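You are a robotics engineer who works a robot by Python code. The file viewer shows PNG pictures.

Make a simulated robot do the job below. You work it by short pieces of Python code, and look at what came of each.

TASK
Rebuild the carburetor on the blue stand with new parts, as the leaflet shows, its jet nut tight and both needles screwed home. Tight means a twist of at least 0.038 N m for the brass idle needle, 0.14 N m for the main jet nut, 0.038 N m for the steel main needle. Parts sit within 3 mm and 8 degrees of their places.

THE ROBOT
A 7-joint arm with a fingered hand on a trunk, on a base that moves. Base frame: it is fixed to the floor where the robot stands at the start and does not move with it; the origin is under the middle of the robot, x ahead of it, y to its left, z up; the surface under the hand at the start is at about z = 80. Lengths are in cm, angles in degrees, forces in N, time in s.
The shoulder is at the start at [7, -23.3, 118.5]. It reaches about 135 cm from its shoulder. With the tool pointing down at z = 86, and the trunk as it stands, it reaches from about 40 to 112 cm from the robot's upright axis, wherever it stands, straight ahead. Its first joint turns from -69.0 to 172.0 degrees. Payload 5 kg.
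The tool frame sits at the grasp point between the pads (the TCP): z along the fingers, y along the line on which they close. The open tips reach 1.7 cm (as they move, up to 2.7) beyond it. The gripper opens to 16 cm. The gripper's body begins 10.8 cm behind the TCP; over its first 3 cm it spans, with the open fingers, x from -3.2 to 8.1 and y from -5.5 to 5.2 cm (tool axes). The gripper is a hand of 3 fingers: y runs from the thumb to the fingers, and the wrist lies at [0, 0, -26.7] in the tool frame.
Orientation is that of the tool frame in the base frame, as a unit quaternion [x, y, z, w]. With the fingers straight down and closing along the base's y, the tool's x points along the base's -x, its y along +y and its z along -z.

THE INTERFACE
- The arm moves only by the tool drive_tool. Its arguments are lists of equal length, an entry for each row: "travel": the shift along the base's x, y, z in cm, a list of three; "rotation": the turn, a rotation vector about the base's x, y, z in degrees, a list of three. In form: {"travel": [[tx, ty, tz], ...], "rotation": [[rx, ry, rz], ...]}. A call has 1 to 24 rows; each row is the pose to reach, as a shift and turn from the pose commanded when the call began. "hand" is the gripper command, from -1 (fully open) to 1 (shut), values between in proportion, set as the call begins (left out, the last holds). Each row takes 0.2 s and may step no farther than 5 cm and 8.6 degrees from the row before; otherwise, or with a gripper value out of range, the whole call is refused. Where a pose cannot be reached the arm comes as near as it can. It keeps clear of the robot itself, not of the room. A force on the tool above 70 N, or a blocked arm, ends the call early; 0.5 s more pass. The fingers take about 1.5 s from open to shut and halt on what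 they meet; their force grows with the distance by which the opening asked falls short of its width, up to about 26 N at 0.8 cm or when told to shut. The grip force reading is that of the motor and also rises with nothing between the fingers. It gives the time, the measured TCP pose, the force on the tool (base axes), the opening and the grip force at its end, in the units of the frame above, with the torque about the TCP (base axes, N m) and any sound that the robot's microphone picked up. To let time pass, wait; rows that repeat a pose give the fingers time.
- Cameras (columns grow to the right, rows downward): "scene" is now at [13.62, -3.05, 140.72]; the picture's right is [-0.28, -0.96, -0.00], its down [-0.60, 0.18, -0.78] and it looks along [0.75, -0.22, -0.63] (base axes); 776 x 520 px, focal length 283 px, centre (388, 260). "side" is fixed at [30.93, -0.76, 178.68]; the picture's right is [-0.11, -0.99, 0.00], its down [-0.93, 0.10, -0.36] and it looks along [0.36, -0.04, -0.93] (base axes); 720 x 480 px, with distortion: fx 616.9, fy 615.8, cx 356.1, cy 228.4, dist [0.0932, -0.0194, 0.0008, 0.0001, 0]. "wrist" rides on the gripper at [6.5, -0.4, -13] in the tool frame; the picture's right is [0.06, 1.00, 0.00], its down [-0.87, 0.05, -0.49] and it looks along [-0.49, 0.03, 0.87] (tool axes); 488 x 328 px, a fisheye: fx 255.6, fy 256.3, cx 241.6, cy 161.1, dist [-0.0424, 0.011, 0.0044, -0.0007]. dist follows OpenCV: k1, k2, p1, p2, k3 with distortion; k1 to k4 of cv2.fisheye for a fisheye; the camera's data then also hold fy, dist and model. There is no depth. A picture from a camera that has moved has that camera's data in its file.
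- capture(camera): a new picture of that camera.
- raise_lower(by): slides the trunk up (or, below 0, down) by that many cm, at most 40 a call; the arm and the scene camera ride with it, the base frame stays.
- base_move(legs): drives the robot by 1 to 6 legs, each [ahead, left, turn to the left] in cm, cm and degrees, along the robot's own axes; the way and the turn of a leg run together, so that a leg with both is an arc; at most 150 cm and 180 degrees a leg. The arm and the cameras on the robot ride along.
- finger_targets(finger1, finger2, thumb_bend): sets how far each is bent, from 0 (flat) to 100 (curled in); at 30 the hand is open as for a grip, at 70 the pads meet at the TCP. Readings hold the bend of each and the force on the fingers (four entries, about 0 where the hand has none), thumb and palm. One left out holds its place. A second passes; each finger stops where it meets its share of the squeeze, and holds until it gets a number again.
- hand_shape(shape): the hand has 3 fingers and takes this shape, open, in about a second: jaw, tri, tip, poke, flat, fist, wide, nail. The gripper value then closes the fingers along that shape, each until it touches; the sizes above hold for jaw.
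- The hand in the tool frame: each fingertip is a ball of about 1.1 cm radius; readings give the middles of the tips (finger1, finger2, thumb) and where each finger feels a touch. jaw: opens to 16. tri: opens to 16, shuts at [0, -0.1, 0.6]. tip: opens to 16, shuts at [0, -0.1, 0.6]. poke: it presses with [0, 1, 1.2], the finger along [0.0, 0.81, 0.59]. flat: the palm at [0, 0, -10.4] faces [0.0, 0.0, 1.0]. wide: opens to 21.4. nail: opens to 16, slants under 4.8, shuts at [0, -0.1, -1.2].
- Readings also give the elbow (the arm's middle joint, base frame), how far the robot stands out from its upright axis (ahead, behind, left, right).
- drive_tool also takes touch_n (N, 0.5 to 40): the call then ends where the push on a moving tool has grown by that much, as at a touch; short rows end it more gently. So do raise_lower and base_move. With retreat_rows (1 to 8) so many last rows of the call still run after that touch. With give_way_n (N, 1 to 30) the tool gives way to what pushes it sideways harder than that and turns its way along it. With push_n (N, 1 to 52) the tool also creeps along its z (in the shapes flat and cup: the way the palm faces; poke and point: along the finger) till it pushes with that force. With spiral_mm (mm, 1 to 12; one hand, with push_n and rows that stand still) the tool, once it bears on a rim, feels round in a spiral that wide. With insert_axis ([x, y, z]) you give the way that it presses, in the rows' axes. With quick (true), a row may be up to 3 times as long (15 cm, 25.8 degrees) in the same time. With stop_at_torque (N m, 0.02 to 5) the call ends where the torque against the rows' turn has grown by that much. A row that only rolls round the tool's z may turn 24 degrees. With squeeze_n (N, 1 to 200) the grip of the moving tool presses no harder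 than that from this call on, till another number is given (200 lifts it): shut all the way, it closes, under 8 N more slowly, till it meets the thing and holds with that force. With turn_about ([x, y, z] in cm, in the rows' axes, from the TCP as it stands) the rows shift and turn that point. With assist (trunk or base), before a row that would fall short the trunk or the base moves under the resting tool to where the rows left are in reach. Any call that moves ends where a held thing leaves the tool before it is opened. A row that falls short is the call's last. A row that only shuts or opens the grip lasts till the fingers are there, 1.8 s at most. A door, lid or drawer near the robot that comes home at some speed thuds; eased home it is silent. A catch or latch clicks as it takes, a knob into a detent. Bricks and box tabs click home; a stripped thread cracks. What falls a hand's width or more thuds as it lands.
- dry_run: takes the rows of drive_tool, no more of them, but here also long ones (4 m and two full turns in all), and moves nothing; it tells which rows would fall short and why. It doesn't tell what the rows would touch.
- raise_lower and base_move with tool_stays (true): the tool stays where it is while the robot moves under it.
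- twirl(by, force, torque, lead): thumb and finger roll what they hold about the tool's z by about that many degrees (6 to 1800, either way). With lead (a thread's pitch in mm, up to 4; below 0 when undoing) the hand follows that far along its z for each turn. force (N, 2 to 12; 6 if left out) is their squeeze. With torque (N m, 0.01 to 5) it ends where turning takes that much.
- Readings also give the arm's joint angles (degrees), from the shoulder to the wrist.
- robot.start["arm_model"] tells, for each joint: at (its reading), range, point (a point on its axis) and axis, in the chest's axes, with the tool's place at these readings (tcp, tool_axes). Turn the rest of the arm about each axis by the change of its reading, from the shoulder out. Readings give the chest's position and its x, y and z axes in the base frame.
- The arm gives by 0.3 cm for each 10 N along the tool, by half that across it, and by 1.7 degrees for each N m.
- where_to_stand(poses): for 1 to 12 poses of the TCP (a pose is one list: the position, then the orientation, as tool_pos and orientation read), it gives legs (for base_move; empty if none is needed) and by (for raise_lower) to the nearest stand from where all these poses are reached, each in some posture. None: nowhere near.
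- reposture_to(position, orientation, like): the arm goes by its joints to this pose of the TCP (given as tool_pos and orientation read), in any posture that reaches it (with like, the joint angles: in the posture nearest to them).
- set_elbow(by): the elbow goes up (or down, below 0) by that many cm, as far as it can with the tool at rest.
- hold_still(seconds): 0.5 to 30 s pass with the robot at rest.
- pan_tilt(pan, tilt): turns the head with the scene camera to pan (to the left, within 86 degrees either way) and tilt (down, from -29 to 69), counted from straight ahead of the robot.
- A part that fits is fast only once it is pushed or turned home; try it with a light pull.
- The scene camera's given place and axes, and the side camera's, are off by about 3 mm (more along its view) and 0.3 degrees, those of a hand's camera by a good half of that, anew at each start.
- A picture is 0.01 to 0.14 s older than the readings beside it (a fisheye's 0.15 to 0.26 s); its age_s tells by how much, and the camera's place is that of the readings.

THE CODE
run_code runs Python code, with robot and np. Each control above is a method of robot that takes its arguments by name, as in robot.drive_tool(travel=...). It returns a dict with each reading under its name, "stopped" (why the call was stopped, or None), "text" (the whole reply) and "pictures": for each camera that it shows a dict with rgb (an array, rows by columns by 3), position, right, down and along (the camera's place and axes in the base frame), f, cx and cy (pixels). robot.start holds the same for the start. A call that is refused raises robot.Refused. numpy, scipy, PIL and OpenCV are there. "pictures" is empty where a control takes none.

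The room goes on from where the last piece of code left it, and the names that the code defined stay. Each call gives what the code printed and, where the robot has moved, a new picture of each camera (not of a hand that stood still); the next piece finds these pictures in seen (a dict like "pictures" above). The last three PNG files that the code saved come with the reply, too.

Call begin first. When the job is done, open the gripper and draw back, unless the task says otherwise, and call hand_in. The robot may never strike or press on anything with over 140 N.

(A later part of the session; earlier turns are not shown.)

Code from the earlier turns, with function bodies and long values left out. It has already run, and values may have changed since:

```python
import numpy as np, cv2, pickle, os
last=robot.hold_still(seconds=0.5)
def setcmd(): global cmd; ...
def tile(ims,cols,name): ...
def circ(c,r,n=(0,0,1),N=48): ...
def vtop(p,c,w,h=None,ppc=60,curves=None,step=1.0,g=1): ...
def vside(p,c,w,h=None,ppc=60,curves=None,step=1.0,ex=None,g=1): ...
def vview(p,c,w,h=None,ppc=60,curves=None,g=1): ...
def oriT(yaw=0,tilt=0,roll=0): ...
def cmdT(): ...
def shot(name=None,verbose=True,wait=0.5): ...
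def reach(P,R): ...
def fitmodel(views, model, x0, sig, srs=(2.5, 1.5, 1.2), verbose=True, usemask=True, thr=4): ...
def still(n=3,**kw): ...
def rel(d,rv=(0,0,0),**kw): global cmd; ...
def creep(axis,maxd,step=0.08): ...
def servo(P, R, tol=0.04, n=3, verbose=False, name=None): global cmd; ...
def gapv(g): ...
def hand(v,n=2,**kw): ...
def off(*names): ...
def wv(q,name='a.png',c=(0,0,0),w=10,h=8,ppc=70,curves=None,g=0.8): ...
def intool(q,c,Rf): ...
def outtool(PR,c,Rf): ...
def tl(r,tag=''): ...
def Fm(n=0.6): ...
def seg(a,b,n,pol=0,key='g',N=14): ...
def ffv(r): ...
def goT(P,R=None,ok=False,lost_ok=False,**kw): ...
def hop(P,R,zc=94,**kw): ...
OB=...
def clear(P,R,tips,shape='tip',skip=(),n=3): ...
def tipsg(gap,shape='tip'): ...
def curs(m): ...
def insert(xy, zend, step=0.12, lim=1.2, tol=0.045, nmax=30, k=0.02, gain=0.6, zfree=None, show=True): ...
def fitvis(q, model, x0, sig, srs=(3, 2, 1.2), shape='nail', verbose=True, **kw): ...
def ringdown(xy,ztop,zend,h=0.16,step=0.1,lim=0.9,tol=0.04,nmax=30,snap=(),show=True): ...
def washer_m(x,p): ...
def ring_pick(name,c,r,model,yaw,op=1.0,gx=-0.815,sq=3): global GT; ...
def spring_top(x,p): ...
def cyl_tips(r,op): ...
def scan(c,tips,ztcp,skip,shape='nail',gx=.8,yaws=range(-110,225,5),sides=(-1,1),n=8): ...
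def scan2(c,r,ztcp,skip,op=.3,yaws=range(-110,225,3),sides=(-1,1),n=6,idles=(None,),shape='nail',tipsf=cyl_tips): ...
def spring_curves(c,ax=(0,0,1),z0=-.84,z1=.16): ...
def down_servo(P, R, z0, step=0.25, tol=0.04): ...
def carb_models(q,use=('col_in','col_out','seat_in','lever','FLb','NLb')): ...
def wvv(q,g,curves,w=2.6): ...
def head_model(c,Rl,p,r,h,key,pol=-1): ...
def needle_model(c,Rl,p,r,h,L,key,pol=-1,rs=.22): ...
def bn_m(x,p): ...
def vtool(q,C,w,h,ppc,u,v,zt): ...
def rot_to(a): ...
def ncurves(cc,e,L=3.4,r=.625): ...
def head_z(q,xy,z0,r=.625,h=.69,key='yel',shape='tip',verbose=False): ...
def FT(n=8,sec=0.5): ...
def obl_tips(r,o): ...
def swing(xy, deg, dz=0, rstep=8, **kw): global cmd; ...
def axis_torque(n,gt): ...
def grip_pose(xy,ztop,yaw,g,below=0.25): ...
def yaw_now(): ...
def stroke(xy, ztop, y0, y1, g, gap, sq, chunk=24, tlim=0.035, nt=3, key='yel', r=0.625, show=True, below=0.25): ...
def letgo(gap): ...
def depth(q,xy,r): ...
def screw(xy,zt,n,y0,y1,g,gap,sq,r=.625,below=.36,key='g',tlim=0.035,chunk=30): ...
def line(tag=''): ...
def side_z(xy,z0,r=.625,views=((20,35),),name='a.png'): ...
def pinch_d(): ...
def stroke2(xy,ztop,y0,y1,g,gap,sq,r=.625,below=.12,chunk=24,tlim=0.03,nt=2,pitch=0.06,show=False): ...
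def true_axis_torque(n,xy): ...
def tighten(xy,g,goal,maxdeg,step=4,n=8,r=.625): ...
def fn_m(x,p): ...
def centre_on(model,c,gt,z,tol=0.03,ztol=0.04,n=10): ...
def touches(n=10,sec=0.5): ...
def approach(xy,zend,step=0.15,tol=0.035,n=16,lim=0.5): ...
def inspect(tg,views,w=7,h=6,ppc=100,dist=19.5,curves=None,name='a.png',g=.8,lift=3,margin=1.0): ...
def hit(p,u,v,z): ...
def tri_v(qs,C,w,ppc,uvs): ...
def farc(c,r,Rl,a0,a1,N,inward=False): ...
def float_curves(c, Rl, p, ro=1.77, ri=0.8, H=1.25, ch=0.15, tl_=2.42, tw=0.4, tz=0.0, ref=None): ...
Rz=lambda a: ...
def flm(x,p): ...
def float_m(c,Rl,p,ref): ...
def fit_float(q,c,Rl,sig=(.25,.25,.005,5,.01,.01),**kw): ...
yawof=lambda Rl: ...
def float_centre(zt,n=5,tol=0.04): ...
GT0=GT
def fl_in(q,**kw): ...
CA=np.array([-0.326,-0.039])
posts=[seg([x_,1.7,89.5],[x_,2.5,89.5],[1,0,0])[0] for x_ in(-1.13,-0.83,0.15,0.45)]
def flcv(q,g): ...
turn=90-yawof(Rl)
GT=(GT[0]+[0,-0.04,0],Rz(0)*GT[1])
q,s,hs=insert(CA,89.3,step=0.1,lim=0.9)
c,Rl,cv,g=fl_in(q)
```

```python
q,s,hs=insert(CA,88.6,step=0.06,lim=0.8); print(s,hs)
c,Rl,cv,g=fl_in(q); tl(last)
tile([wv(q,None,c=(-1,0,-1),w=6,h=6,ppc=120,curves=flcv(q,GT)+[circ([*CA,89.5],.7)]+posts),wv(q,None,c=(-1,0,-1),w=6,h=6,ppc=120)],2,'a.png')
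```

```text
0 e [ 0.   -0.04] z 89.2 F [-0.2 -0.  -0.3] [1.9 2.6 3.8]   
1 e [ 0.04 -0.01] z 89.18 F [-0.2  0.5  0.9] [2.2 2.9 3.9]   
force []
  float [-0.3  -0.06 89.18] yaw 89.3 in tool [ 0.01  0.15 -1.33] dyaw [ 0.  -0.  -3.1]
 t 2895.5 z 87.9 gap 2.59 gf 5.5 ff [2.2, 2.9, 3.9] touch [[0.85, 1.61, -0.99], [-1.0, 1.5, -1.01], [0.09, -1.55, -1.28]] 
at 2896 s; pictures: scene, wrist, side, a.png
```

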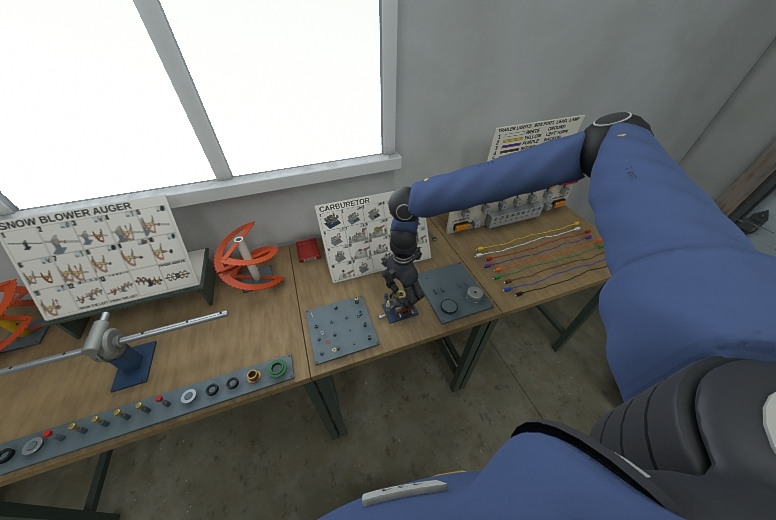

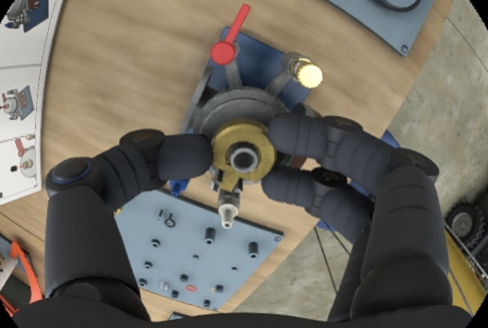

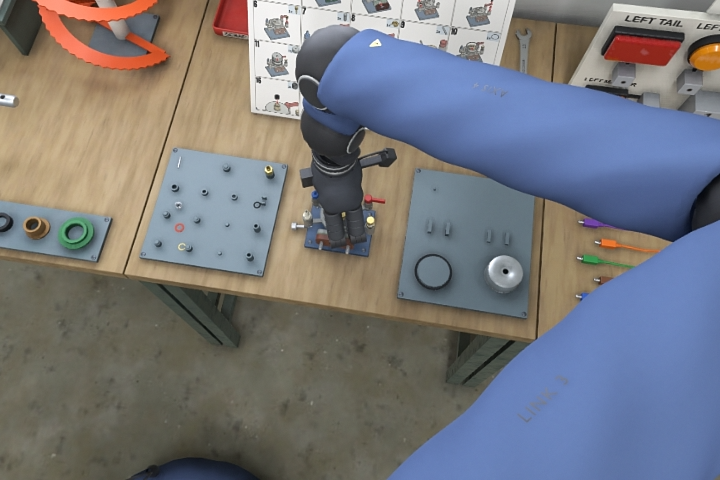

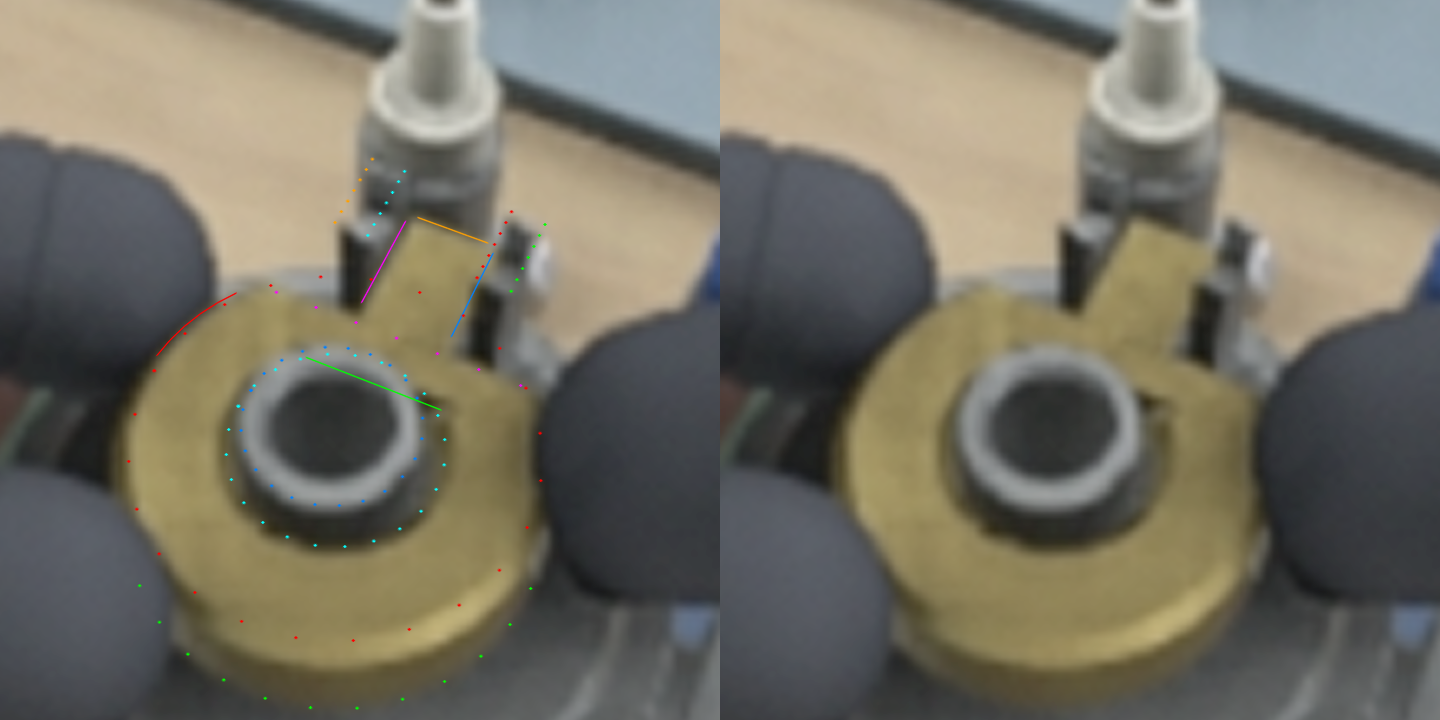

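```python
for i in range(3):
    rel((0,0,-0.03)); F=Fm(1.0); print(F.round(1),ffv(last))
    if F[2]>1.2: break
rel((0,0,0.04)); print(Fm(0.6).round(1))
letgo(3.5); tl(last); q=shot(verbose=False); im0=wv(q,None,c=(-1,0,-1),w=6,h=6,ppc=90)
for i in range(4): rel((0,0,0.6))
tl(last)
OB['float']=(CA[0],CA[1],1.76,89.25)
goT(cmdT()[0]+[0,0,4])
qs_=inspect(np.array([-0.33,0.9,88.9]),[(0,35),(90,-25)],w=6,h=6,ppc=90,dist=17.5)
tile([im0]+[vview(q,np.array([-0.33,0.6,88.9]),6,6,90,None) for q in qs_],3,'b.png')
```

```text
[-0.2 -0.5  0.9] [2.2 2.9 3.9]
[-0.8 -0.7  1.2] [2.7 3.  3.7]
[-0.8 -0.6  1.4]
 t 2900.8 z 87.72 gap 3.41 gf 0.1 ff [0.1, 0.1, 0.0] touch None 
 t 2903.7 z 90.23 gap 3.41 gf 0.2 ff [0.1, 0.0, 0.1] touch None
at 2917 s; pictures: scene, wrist, side, a.png, b.png
```

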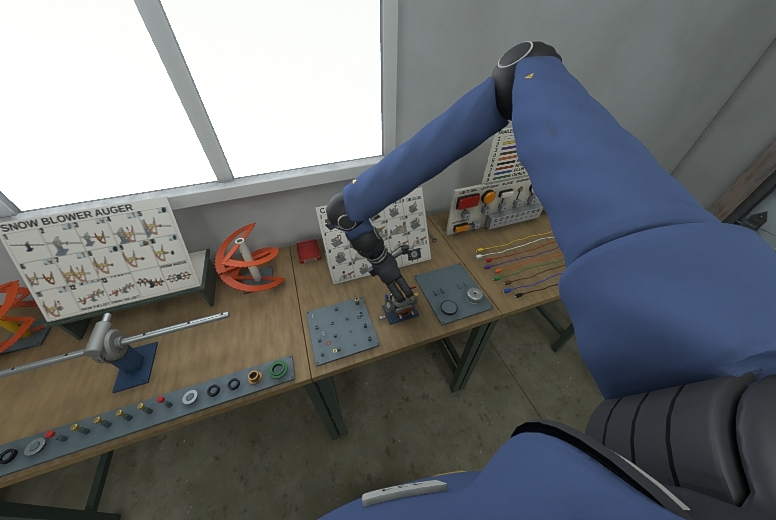

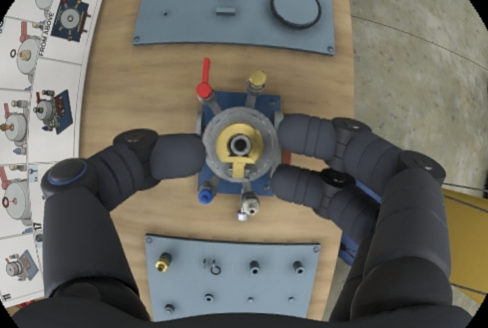

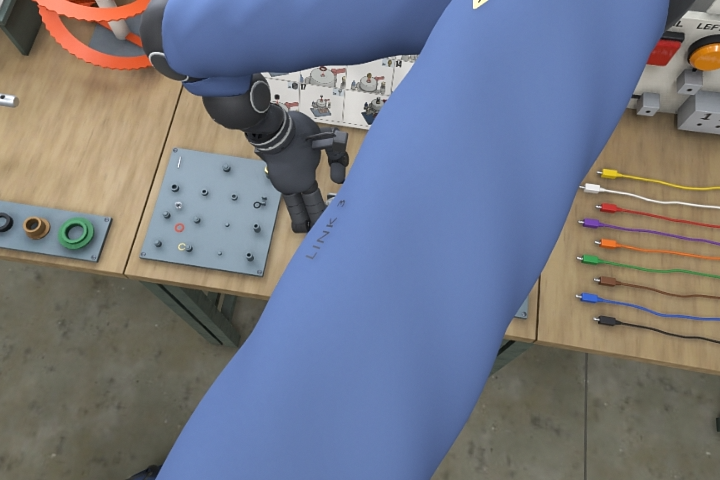

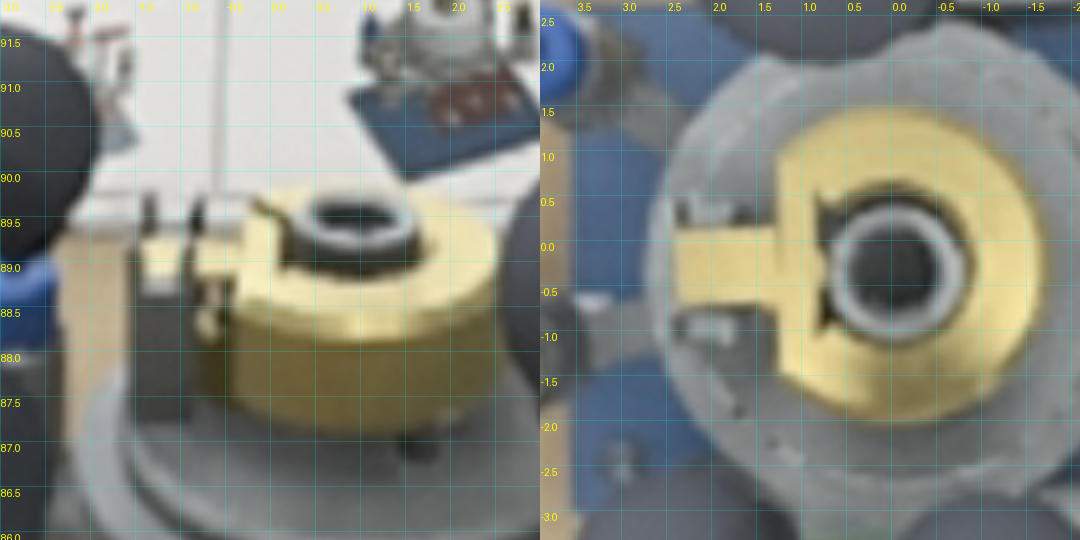

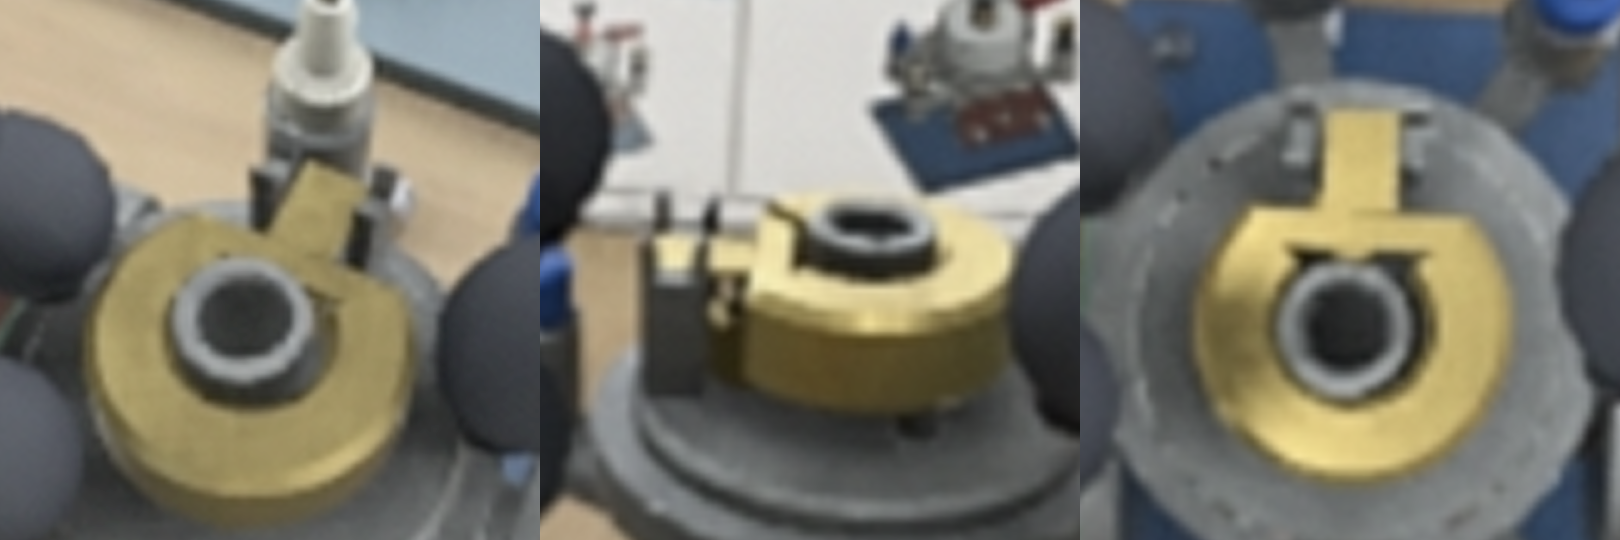

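```python
qs_h=qs_
c,Rl,cv=fit_float(qs_h[1],np.r_[CA,89.12],Rz(90),sig=(.2,.2,.002,4,.01,.01)); print(c,yawof(Rl))
ims=[vside(qs_h[0],np.array([-1.13,2.08,89.0]),2.4,2.4,220,None,step=.2,ex=np.array([0,-1.,0])),vside(qs_h[0],np.array([0.15,2.08,89.0]),2.4,2.4,220,None,step=.2,ex=np.array([0,-1.,0])),vtop(qs_h[1],np.array([-0.33,2.08,89.45]),2.4,2.4,220,None,step=.2)]
tile(ims,3,'b.png')
p0=cmdT()[0]; goT(np.r_[p0[:2],95]); goT(np.r_[p0[:2],95],oriT(90,0))
PINc=np.array([7.39,29.91,80.97])
qs_p=inspect(PINc,[(90,-20),(90,20),(0,15)],w=4,h=4,ppc=130,dist=16)
tile([vview(q,PINc,4,4,130,None) for q in qs_p],3,'c.png')
```

```text
fit [-0.212 -0.039 89.12   2.252 -0.    -0.   ] n 61 med 0.13
[-0.212 -0.039 89.12 ] 92.251715641893
at 2933 s; pictures: scene, wrist, side, b.png, a.png, c.png
```

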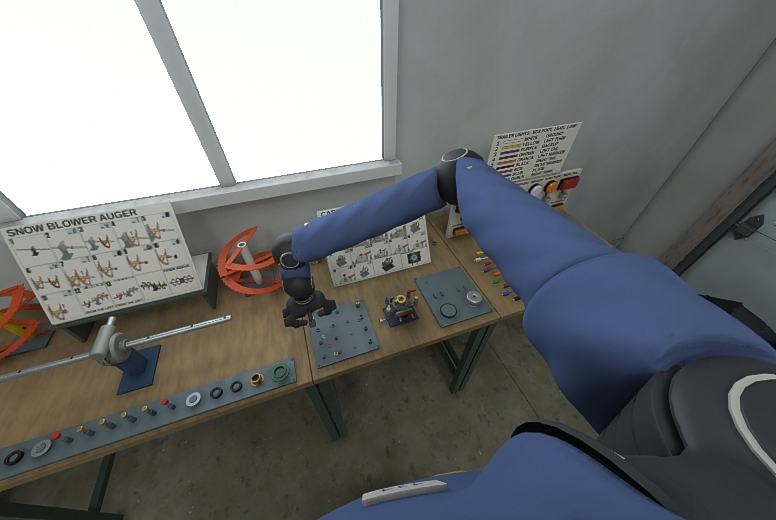

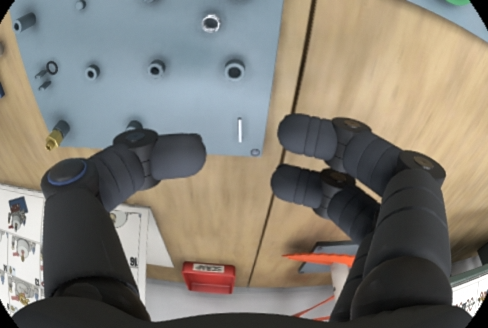

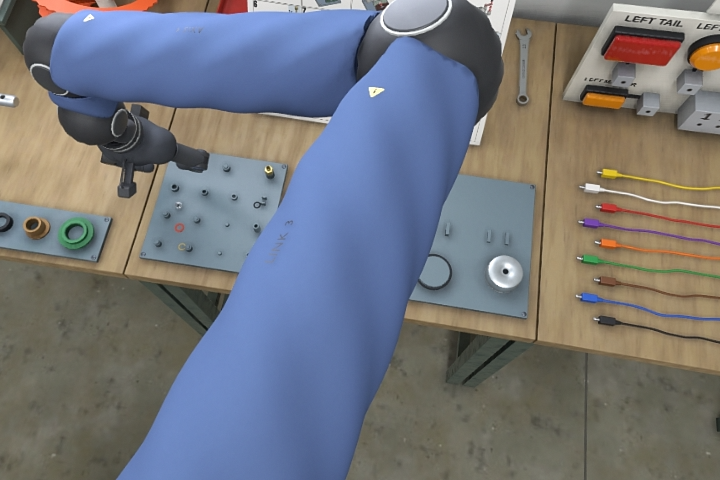

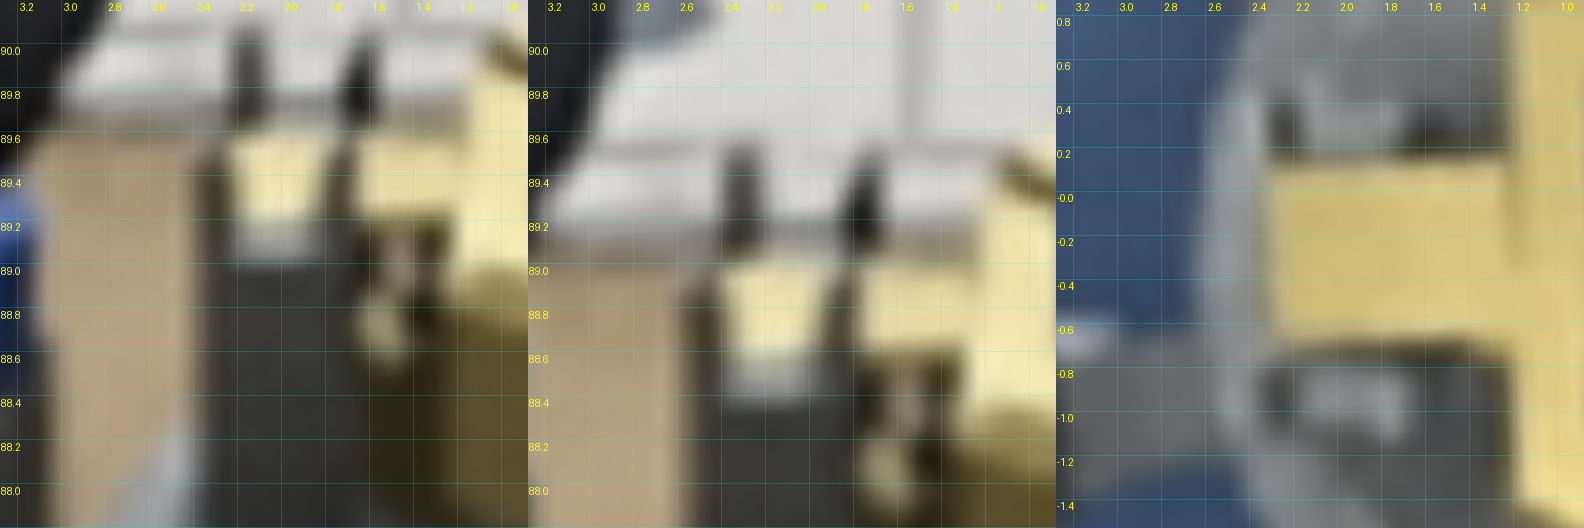

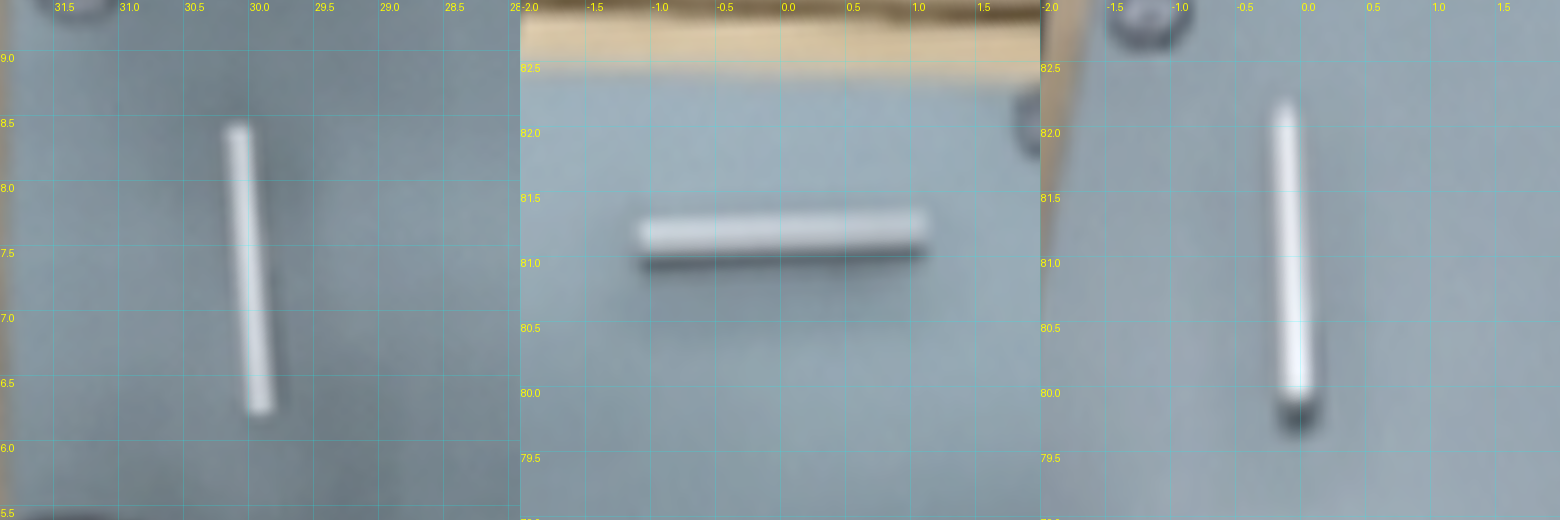

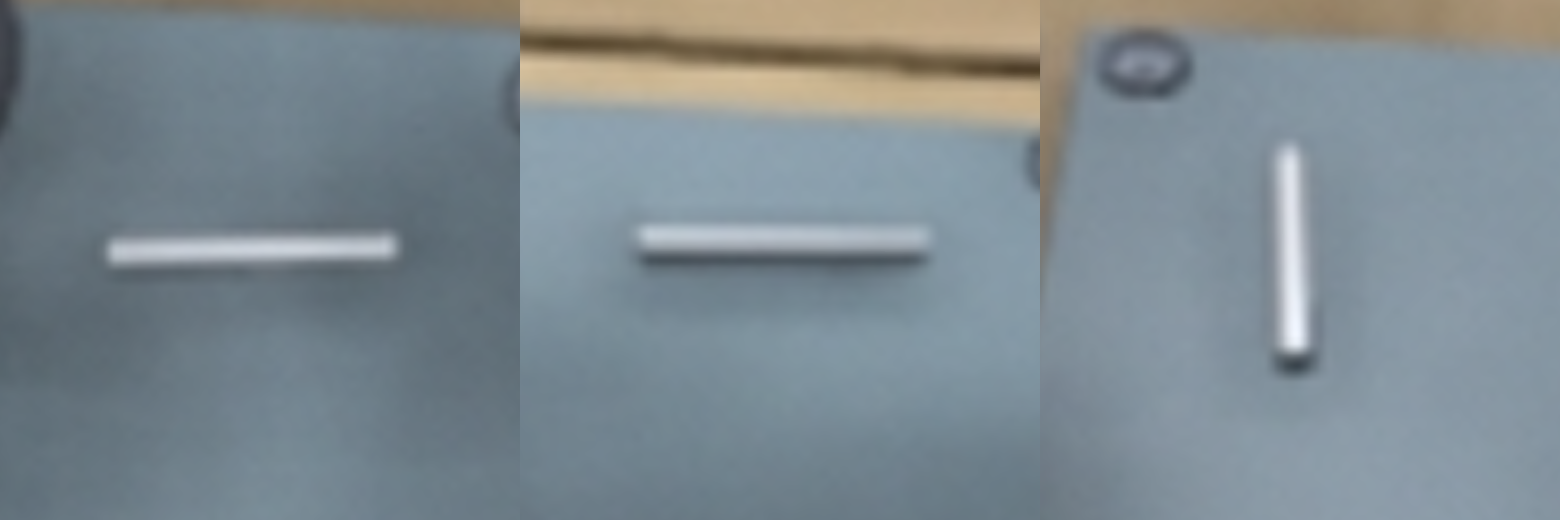

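```python
def pin_m(x,p,L=2.22,r=0.12):
    # x: centre, azimuth, elevation
    c=np.array(x[:3]); a,e=np.radians(x[3:5]); u=np.array([np.cos(a)*np.cos(e),np.sin(a)*np.cos(e),np.sin(e)])
    v=p['position']-c; v/=np.linalg.norm(v); s=np.cross(u,v); s/=np.linalg.norm(s); w=np.cross(s,u); sg=np.sign(s[2]) if abs(s[2])>0.15 else 0
    A,B=c-u*L/2,c+u*L/2; rp=r if sg>=0 else 0.085; rm=r if sg<=0 else 0.085
    return [seg(A+u*.12+s*rp,B-u*.12+s*rp,s,-1,'g',16),seg(A+u*.12-s*rm,B-u*.12-s*rm,-s,-1,'g',16),seg(A-s*.04+w*.08,A+s*.04+w*.08,-u,-1,'g',3),seg(B-s*.04+w*.08,B+s*.04+w*.08,u,-1,'g',3)]
for q in qs_p[:2]:
    x=fitmodel([q],pin_m,[7.32,29.98,80.955,4.5,0],[.2,.2,.002,5,.01],srs=(3,2,1.2),usemask=False)
PIN=np.array([7.32,29.98,80.955]); OB['screwL']=(9.4,31.45,0.38,80.95)
def endpose(c,az,gx=-0.8,skew=12,z=80.75):
    psi=(az-90+skew*np.sign(-gx)+110)%360-110; R=oriT(psi,0); return psi,R,np.r_[(np.array(c)-R.apply([gx,0,0]))[:2],z]
for az in range(0,360,15):
    psi,R,P=endpose(PIN,az); print(az,round(psi),clear(P,R,tipsg(2.1,'nail'),'nail',skip=('pin',),n=2))
```

```text
fit [ 7.322 29.981 80.955  4.735  0.   ] n 38 med 0.3
  fit [ 7.412 30.161 80.955  4.473  0.   ] n 38 med 0.11
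0 -78 [(-0.38, 'holdW', 'th'), (0.39, 'screwL', 'f1')]
15 -63 [(-0.32, 'holdW', 'th'), (0.28, 'screwL', 'f2')]
30 -48 [(0.04, 'screwL', 'f2'), (0.47, 'holdW', 'th')]
45 -33 [(0.03, 'screwL', 'f2'), (1.38, 'holdW', 'th')]
60 -18 [(0.11, 'screwL', 'f2'), (1.74, 'holdB', 'th')]
75 -3 [(0.16, 'screwL', 'f2'), (2.33, 'p3', 'th')]
90 12 [(0.63, 'screwL', 'f2'), (1.58, 'holdW', 'f1')]
105 27 [(0.86, 'holdW', 'f1'), (1.16, 'screwL', 'f2')]
120 42 [(0.25, 'holdW', 'f1'), (1.69, 'screwL', 'f2')]
135 57 [(-0.43, 'holdW', 'f1'), (2.09, 'screwL', 'th')]
150 72 [(-0.5, 'holdW', 'f1'), (1.7, 'screwL', 'th')]
165 87 [(-0.07, 'holdW', 'f1'), (1.22, 'screwL', 'th')]
180 102 [(-0.5, 'holdW', 'f2'), (0.73, 'screwL', 'th')]
195 117 [(-0.38, 'holdW', 'f2'), (0.31, 'screwL', 'th')]
210 132 [(0.06, 'screwL', 'th'), (0.51, 'holdW', 'f2')]
225 147 [(0.04, 'screwL', 'th'), (1.55, 'holdW', 'f2')]
240 162 [(0.1, 'screwL', 'th'), (1.75, 'p3', 'f1')]
255 177 [(0.07, 'screwL', 'th'), (2.35, 'p3', 'f2')]
270 192 [(0.53, 'screwL', 'th'), (2.11, 'p3', 'f2')]
285 207 [(1.09, 'screwL', 'th'), (2.55, 'p3', 'f2')]
300 222 [(0.79, 'screwL', 'f1'), (3.22, 'holdW', 'th')]
315 237 [(0.13, 'screwL', 'f1'), (2.33, 'holdW', 'th')]
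330 -108 [(-0.06, 'screwL', 'f1'), (1.23, 'holdW', 'th')]
345 -93 [(0.05, 'screwL', 'f1'), (0.16, 'holdW', 'th')]
at 2933 s; pictures: none, as the robot has not moved
```

```python
off('pin'); R=oriT(4.6,0); P=np.r_[PIN[:2],80.75]
hand(gapv(0.5),4,squeeze_n=4); print(last['fingertips'],last['finger_gap'])
for a,xy in((4.6,PIN[:2]),(25,(7.5,29.3)),(45,(7.6,28.7))): print(a,clear(np.r_[xy,80.75],oriT(a),last['fingertips'],'nail',skip=('pin',),n=2))
print(clear(*endpose([7.6,28.7,81],45)[:0:-1],tipsg(2.1,'nail'),'nail',skip=('pin',),n=2))
hand(gapv(1.0),4,squeeze_n=4)
hop(P+[0,0,4],R,zc=88); q=servo(P+[0,0,1.5],R,n=2,tol=0.06)
def fit_pin(q,c,az,el=0,sig=(.2,.2,.002,5,.01),srs=(3,2,1.2)):
    x,m=fitvis(q,pin_m,[*c,az,el],sig,srs=srs,verbose=False); ct=q['true'][1].inv().apply(x[:3]-q['true'][0]); print('  pin',x.round(2),'in tool',ct.round(2),q['nf']); return x,ct,curs(m(x,q))
x,ct,cv=fit_pin(q,PIN,4.6)
wv(q,'a.png',c=(0,0,1),w=6,h=6,ppc=120,curves=cv);
```

```text
[[1.46, 1.29, -1.17], [-1.53, 1.35, -1.08], [0.01, -1.41, -1.29]] 0.45
4.6 [(-0.05, 'screwL', 'f2'), (2.26, 'holdW', 'f1')]
25 [(0.15, 'screwL', 'f2'), (1.6, 'holdW', 'f1')]
45 [(0.24, 'holdW', 'f1'), (0.55, 'screwL', 'f2')]
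[(0.27, 'screwL', 'f2'), (0.89, 'holdB', 'th')]
  pin [ 7.35 29.99 80.95  4.01 -0.  ] in tool [-0.06 -0.03  1.26] 11
at 2940 s; pictures: scene, wrist, side, a.png
```

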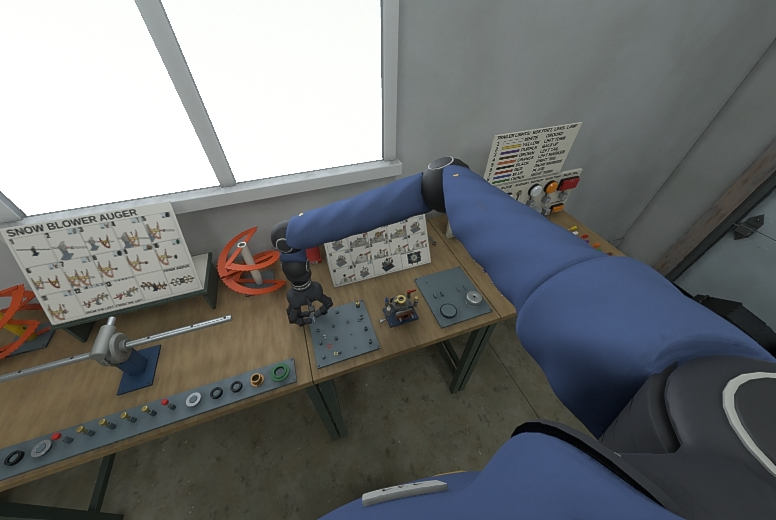

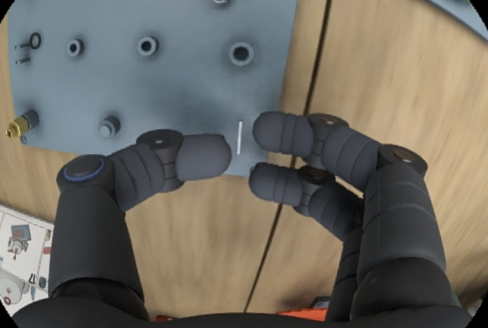

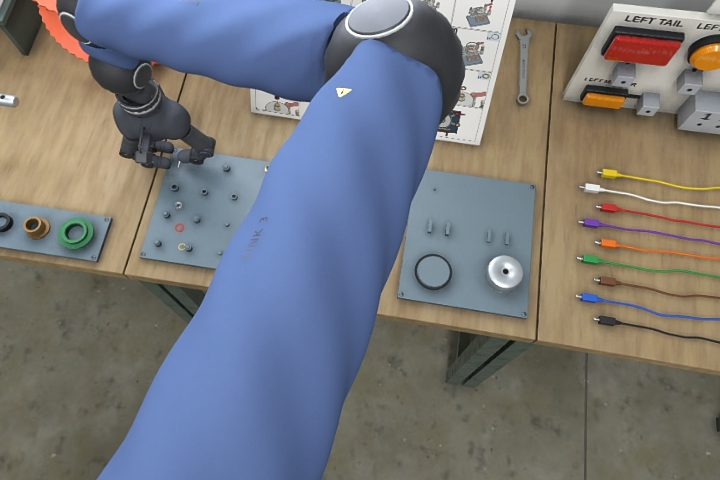

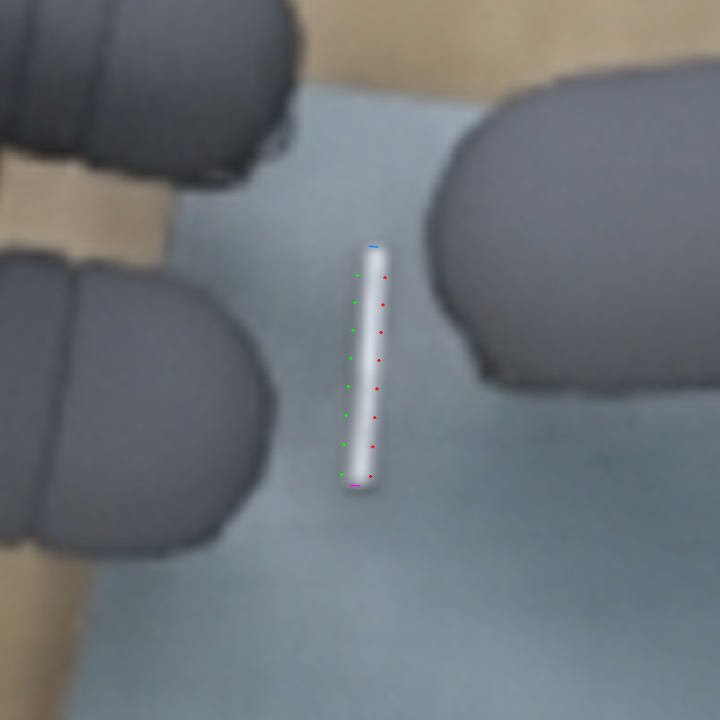

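```python
hand(gapv(0.45),4,squeeze_n=3); PIN=x[:3].copy()
rel(R.apply([ct[0],ct[1],0])*0.8); h_=creep((0,0,-1),1.2,0.2); tl(last)
for i in range(4):
    q=shot(verbose=False); x,ct,cv=fit_pin(q,PIN,4.4)
    if abs(ct[0])<0.06 and abs(ct[1])<0.1: break
    rel(R.apply([ct[0],ct[1],0])*0.8)
h_=creep((0,0,-1),0.6,0.06); tl(last)
q=shot(verbose=False); x,ct,cv=fit_pin(q,PIN,4.4); ims=[wv(q,None,c=(0,0,-.2),w=5,h=5,ppc=100,curves=cv,g=.7)]
r=still(4,push_n=2.0); tl(r)
r=still(9,push_n=2.0,hand=1,squeeze_n=4); tl(r); print(r['fingertips'])
q=shot(verbose=False); ims.append(wv(q,None,c=(0,0,-.2),w=5,h=5,ppc=100,g=.6)); tile(ims,2,'a.png')
```

```text
t 2944.8 z 81.2 gap 0.5 gf 0.2 ff [0.0, 0.0, 0.1] touch None 
  pin [ 7.37 29.99 80.95  3.23 -0.  ] in tool [ 0.1  -0.02  0.21] 7
  pin [ 7.4  30.   80.95  3.36 -0.  ] in tool [-0.05 -0.01  0.18] 8
 t 2949.5 z 80.63 gap 0.51 gf 0.0 ff [0.4, 0.5, 0.0] touch [[1.54, 1.18, -0.25], [-1.54, 1.3, -0.07], None] 
  pin [ 7.39 30.   80.95  3.44 -0.  ] in tool [-0.04 -0.   -0.22] 8
 t 2950.9 z 80.61 gap 0.5 gf 0.0 ff [1.1, 1.4, 1.9] touch [[1.49, 1.26, -0.21], [-1.52, 1.18, -0.21], [-0.04, -1.46, -0.2]] 
 t 2952.9 z 80.61 gap 0.03 gf 3.7 ff [2.6, 3.1, 2.6] touch [[1.1, 0.21, -0.42], [-1.08, 0.37, -0.42], [0.07, 0.04, -0.65]] 
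[[1.56, 0.72, -1.2], [-1.45, 0.82, -1.17], [0.03, -0.79, -1.4]]
at 2953 s; pictures: scene, wrist, side, a.png
```

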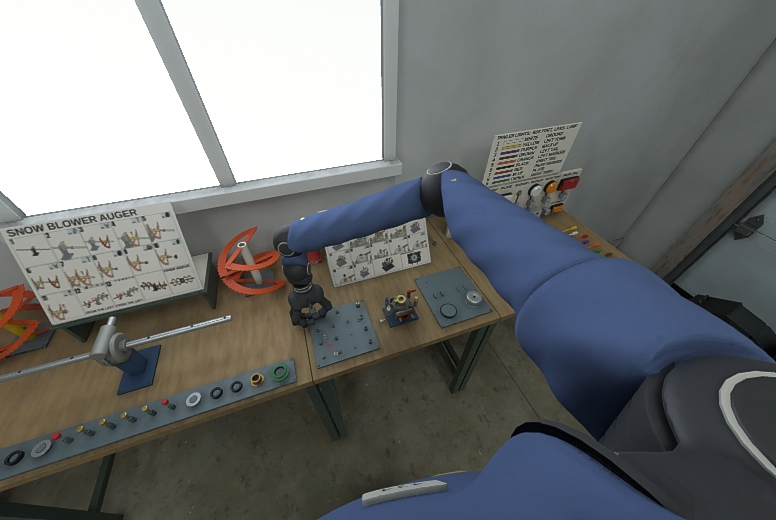

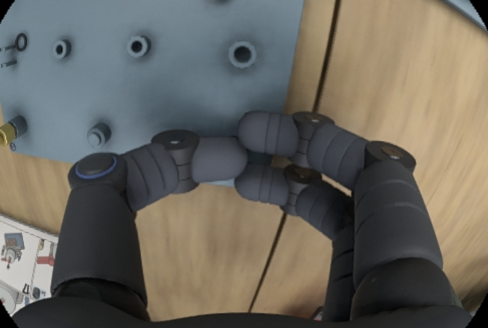

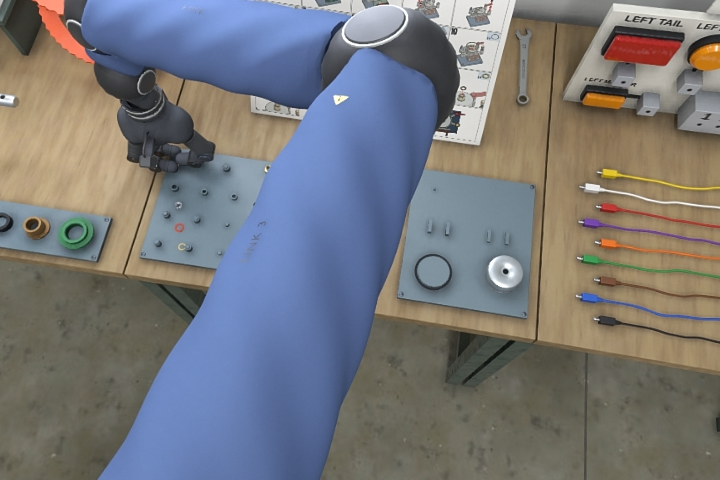

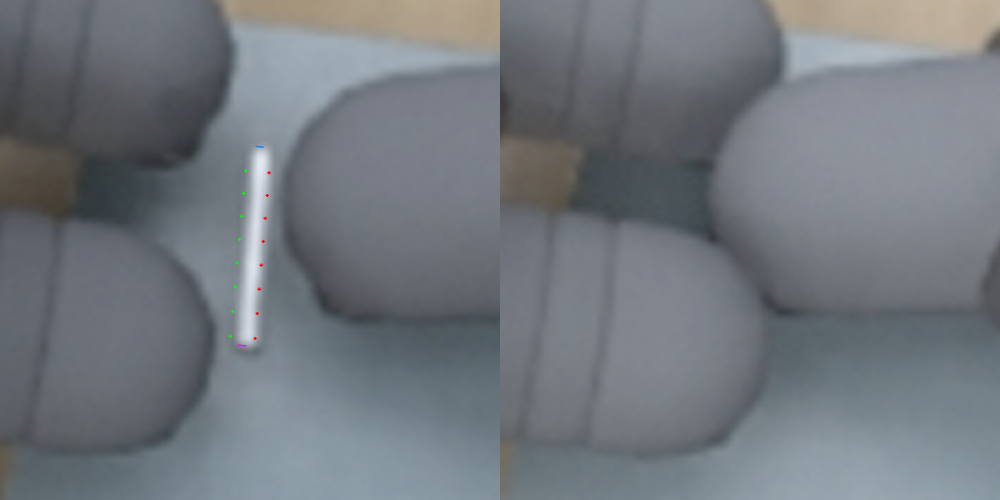

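```python
setcmd(); rel((0,0,0.08)); tl(last)
p0,R0=cmdT()
for f_ in(0.25,0.5,0.75,1.0):
    goT(p0+np.array([0.2,-1.3,0])*f_,Rz(41*f_)*R0,step=0.25,rstep=4); tl(last)
r=still(4,push_n=1.5); tl(r)
r=still(7,push_n=1.5,hand=gapv(0.6)); tl(r); setcmd()
rel((0,0,0.5)); rel((0,0,1.0))
q=shot(verbose=False); x,ct,cv=fit_pin(q,np.r_[q['true'][0][:2],80.955],45,sig=(.3,.3,.002,8,.01),srs=(5,3,2,1.2))
wv(q,'a.png',c=(0,0,1),w=6,h=6,ppc=120,curves=cv);
```

```text
t 2953.7 z 80.61 gap 0.03 gf 4.6 ff [2.5, 3.1, 2.5] touch [[1.04, 0.23, -0.35], [-1.1, 0.32, -0.41], [0.15, -0.03, -0.46]] 
 t 2954.6 z 80.74 gap 0.03 gf 4.1 ff [2.0, 2.7, 2.7] touch [[1.04, 0.06, -0.5], [-1.04, 0.33, -0.46], [0.18, -0.05, -0.5]] 
 t 2955.6 z 80.82 gap 0.03 gf 3.7 ff [2.6, 2.8, 2.8] touch [[1.22, 0.2, -0.48], [-1.0, 0.24, -0.39], [0.11, -0.13, -0.48]] 
 t 2956.4 z 80.65 gap 0.03 gf 4.5 ff [2.3, 2.8, 2.8] touch [[1.1, 0.11, -0.52], [-0.94, 0.12, -0.36], [0.29, 0.0, -0.54]] 
 t 2957.5 z 80.79 gap 0.03 gf 3.8 ff [2.3, 2.8, 2.8] touch [[1.09, 0.13, -0.35], [-0.97, 0.21, -0.43], [0.27, -0.02, -0.5]] 
 t 2958.4 z 80.78 gap 0.03 gf 3.6 ff [2.5, 2.9, 2.8] touch [[1.12, 0.06, -0.43], [-0.97, 0.25, -0.44], [0.18, 0.07, -0.54]] 
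 t 2960.9 z 80.79 gap 0.53 gf 0.0 ff [0.7, 0.9, 0.0] touch [[1.51, 1.29, -0.11], [-1.45, 1.34, -0.21], None] 
  pin [ 7.42 28.59 80.95 54.15 -0.  ] in tool [0.21 0.04 1.14] 9
at 2962 s; pictures: scene, wrist, side, a.png
```

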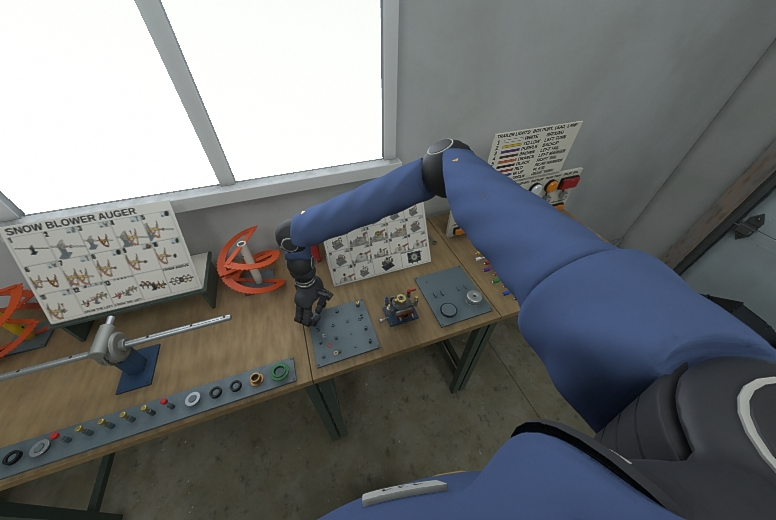

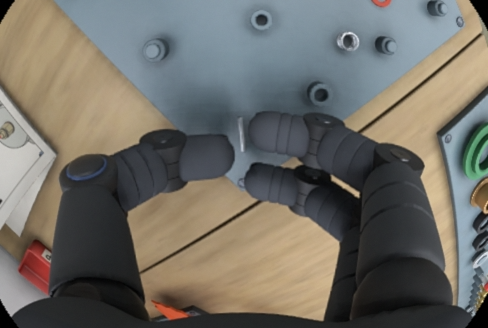

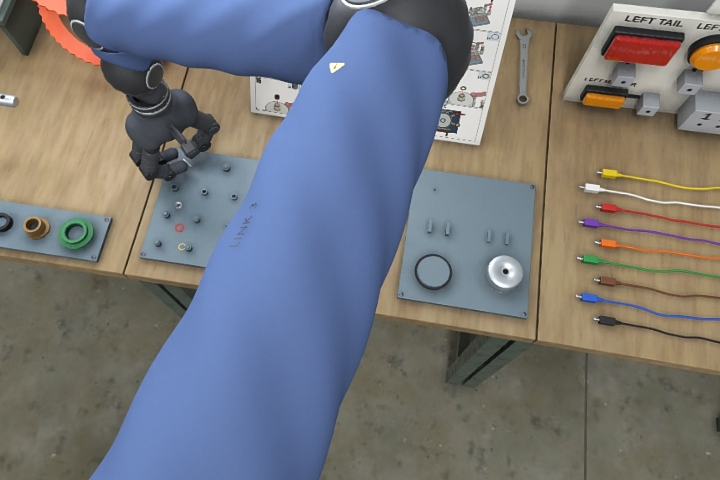

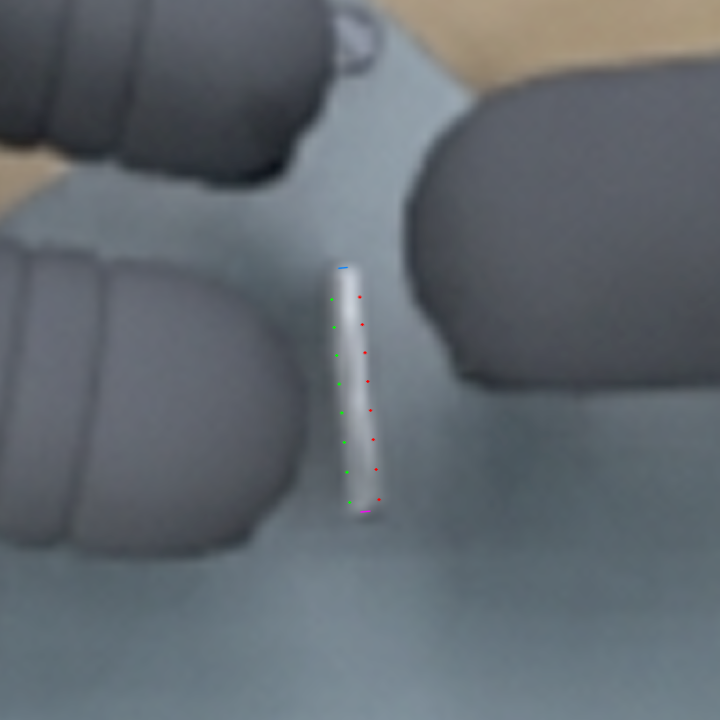

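```python
PIN=x[:3].copy(); PAZ=x[3]; rel((0,0,1.5))
hand(gapv(2.0),4,squeeze_n=3)
psi,R,P=endpose(PIN,PAZ,skew=14); print(psi,P,clear(P,R,last['fingertips'],'nail',skip=('pin',)),reach(P,R))
goT(P+[0,0,3.0],R); q=servo(P+[0,0,1.5],R,n=2,tol=0.06); x,ct,cv=fit_pin(q,PIN,PAZ); PIN=x[:3].copy(); PAZ=x[3]
gx=-0.8
rel(R.apply([ct[0]-gx,ct[1],0])*0.8,(0,0,PAZ-76-psi)); R=cmdT()[1]; h_=creep((0,0,-1),1.2,0.2); tl(last)
for i in range(4):
    q=shot(verbose=False); x,ct,cv=fit_pin(q,PIN,PAZ)
    if abs(ct[0]-gx)<0.05 and abs(ct[1])<0.08: break
    rel(R.apply([ct[0]-gx,ct[1],0])*0.8)
h_=creep((0,0,-1),0.6,0.06); tl(last)
for i in range(4):
    q=shot(verbose=False); x,ct,cv=fit_pin(q,PIN,PAZ)
    if abs(ct[0]-gx)<0.05 and abs(ct[1])<0.1: break
    rel(R.apply([ct[0]-gx,ct[1],0])*0.8)
print(last['fingertips'])
wv(q,'a.png',c=(-.5,0,-.2),w=6,h=6,ppc=120,curves=cv,g=.7);
```

```text
-21.84748620504945 [ 6.657 28.829 80.75 ] [(0.18, 'screwL', 'f2'), (1.46, 'holdB', 'th'), (2.07, 'p3', 'th')] (array([  79.,   16., -109.,   86.,  -68.,   -9.,   87.]), np.True_, np.float64(16.4))
  pin [ 7.51 28.59 80.95 54.61 -0.  ] in tool [-0.85 -0.04  1.32] 7
 t 2973.7 z 80.94 gap 1.88 gf 0.1 ff [0.0, 0.0, 0.1] touch None 
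  pin [ 7.47 28.56 80.95 55.31 -0.  ] in tool [-0.83  0.07  0.04] 8
 t 2976.4 z 80.96 gap 1.9 gf 0.0 ff [0.1, 0.4, 1.0] touch [None, [-1.53, 2.13, -0.08], [0.02, -2.24, -0.08]] 
  pin [ 7.47 28.54 80.95 55.23 -0.  ] in tool [-0.75  0.06 -0.16] 8
[[1.45, 2.13, -1.26], [-1.54, 2.11, -1.17], [0.01, -2.18, -1.38]]
at 2977 s; pictures: scene, wrist, side, a.png
```

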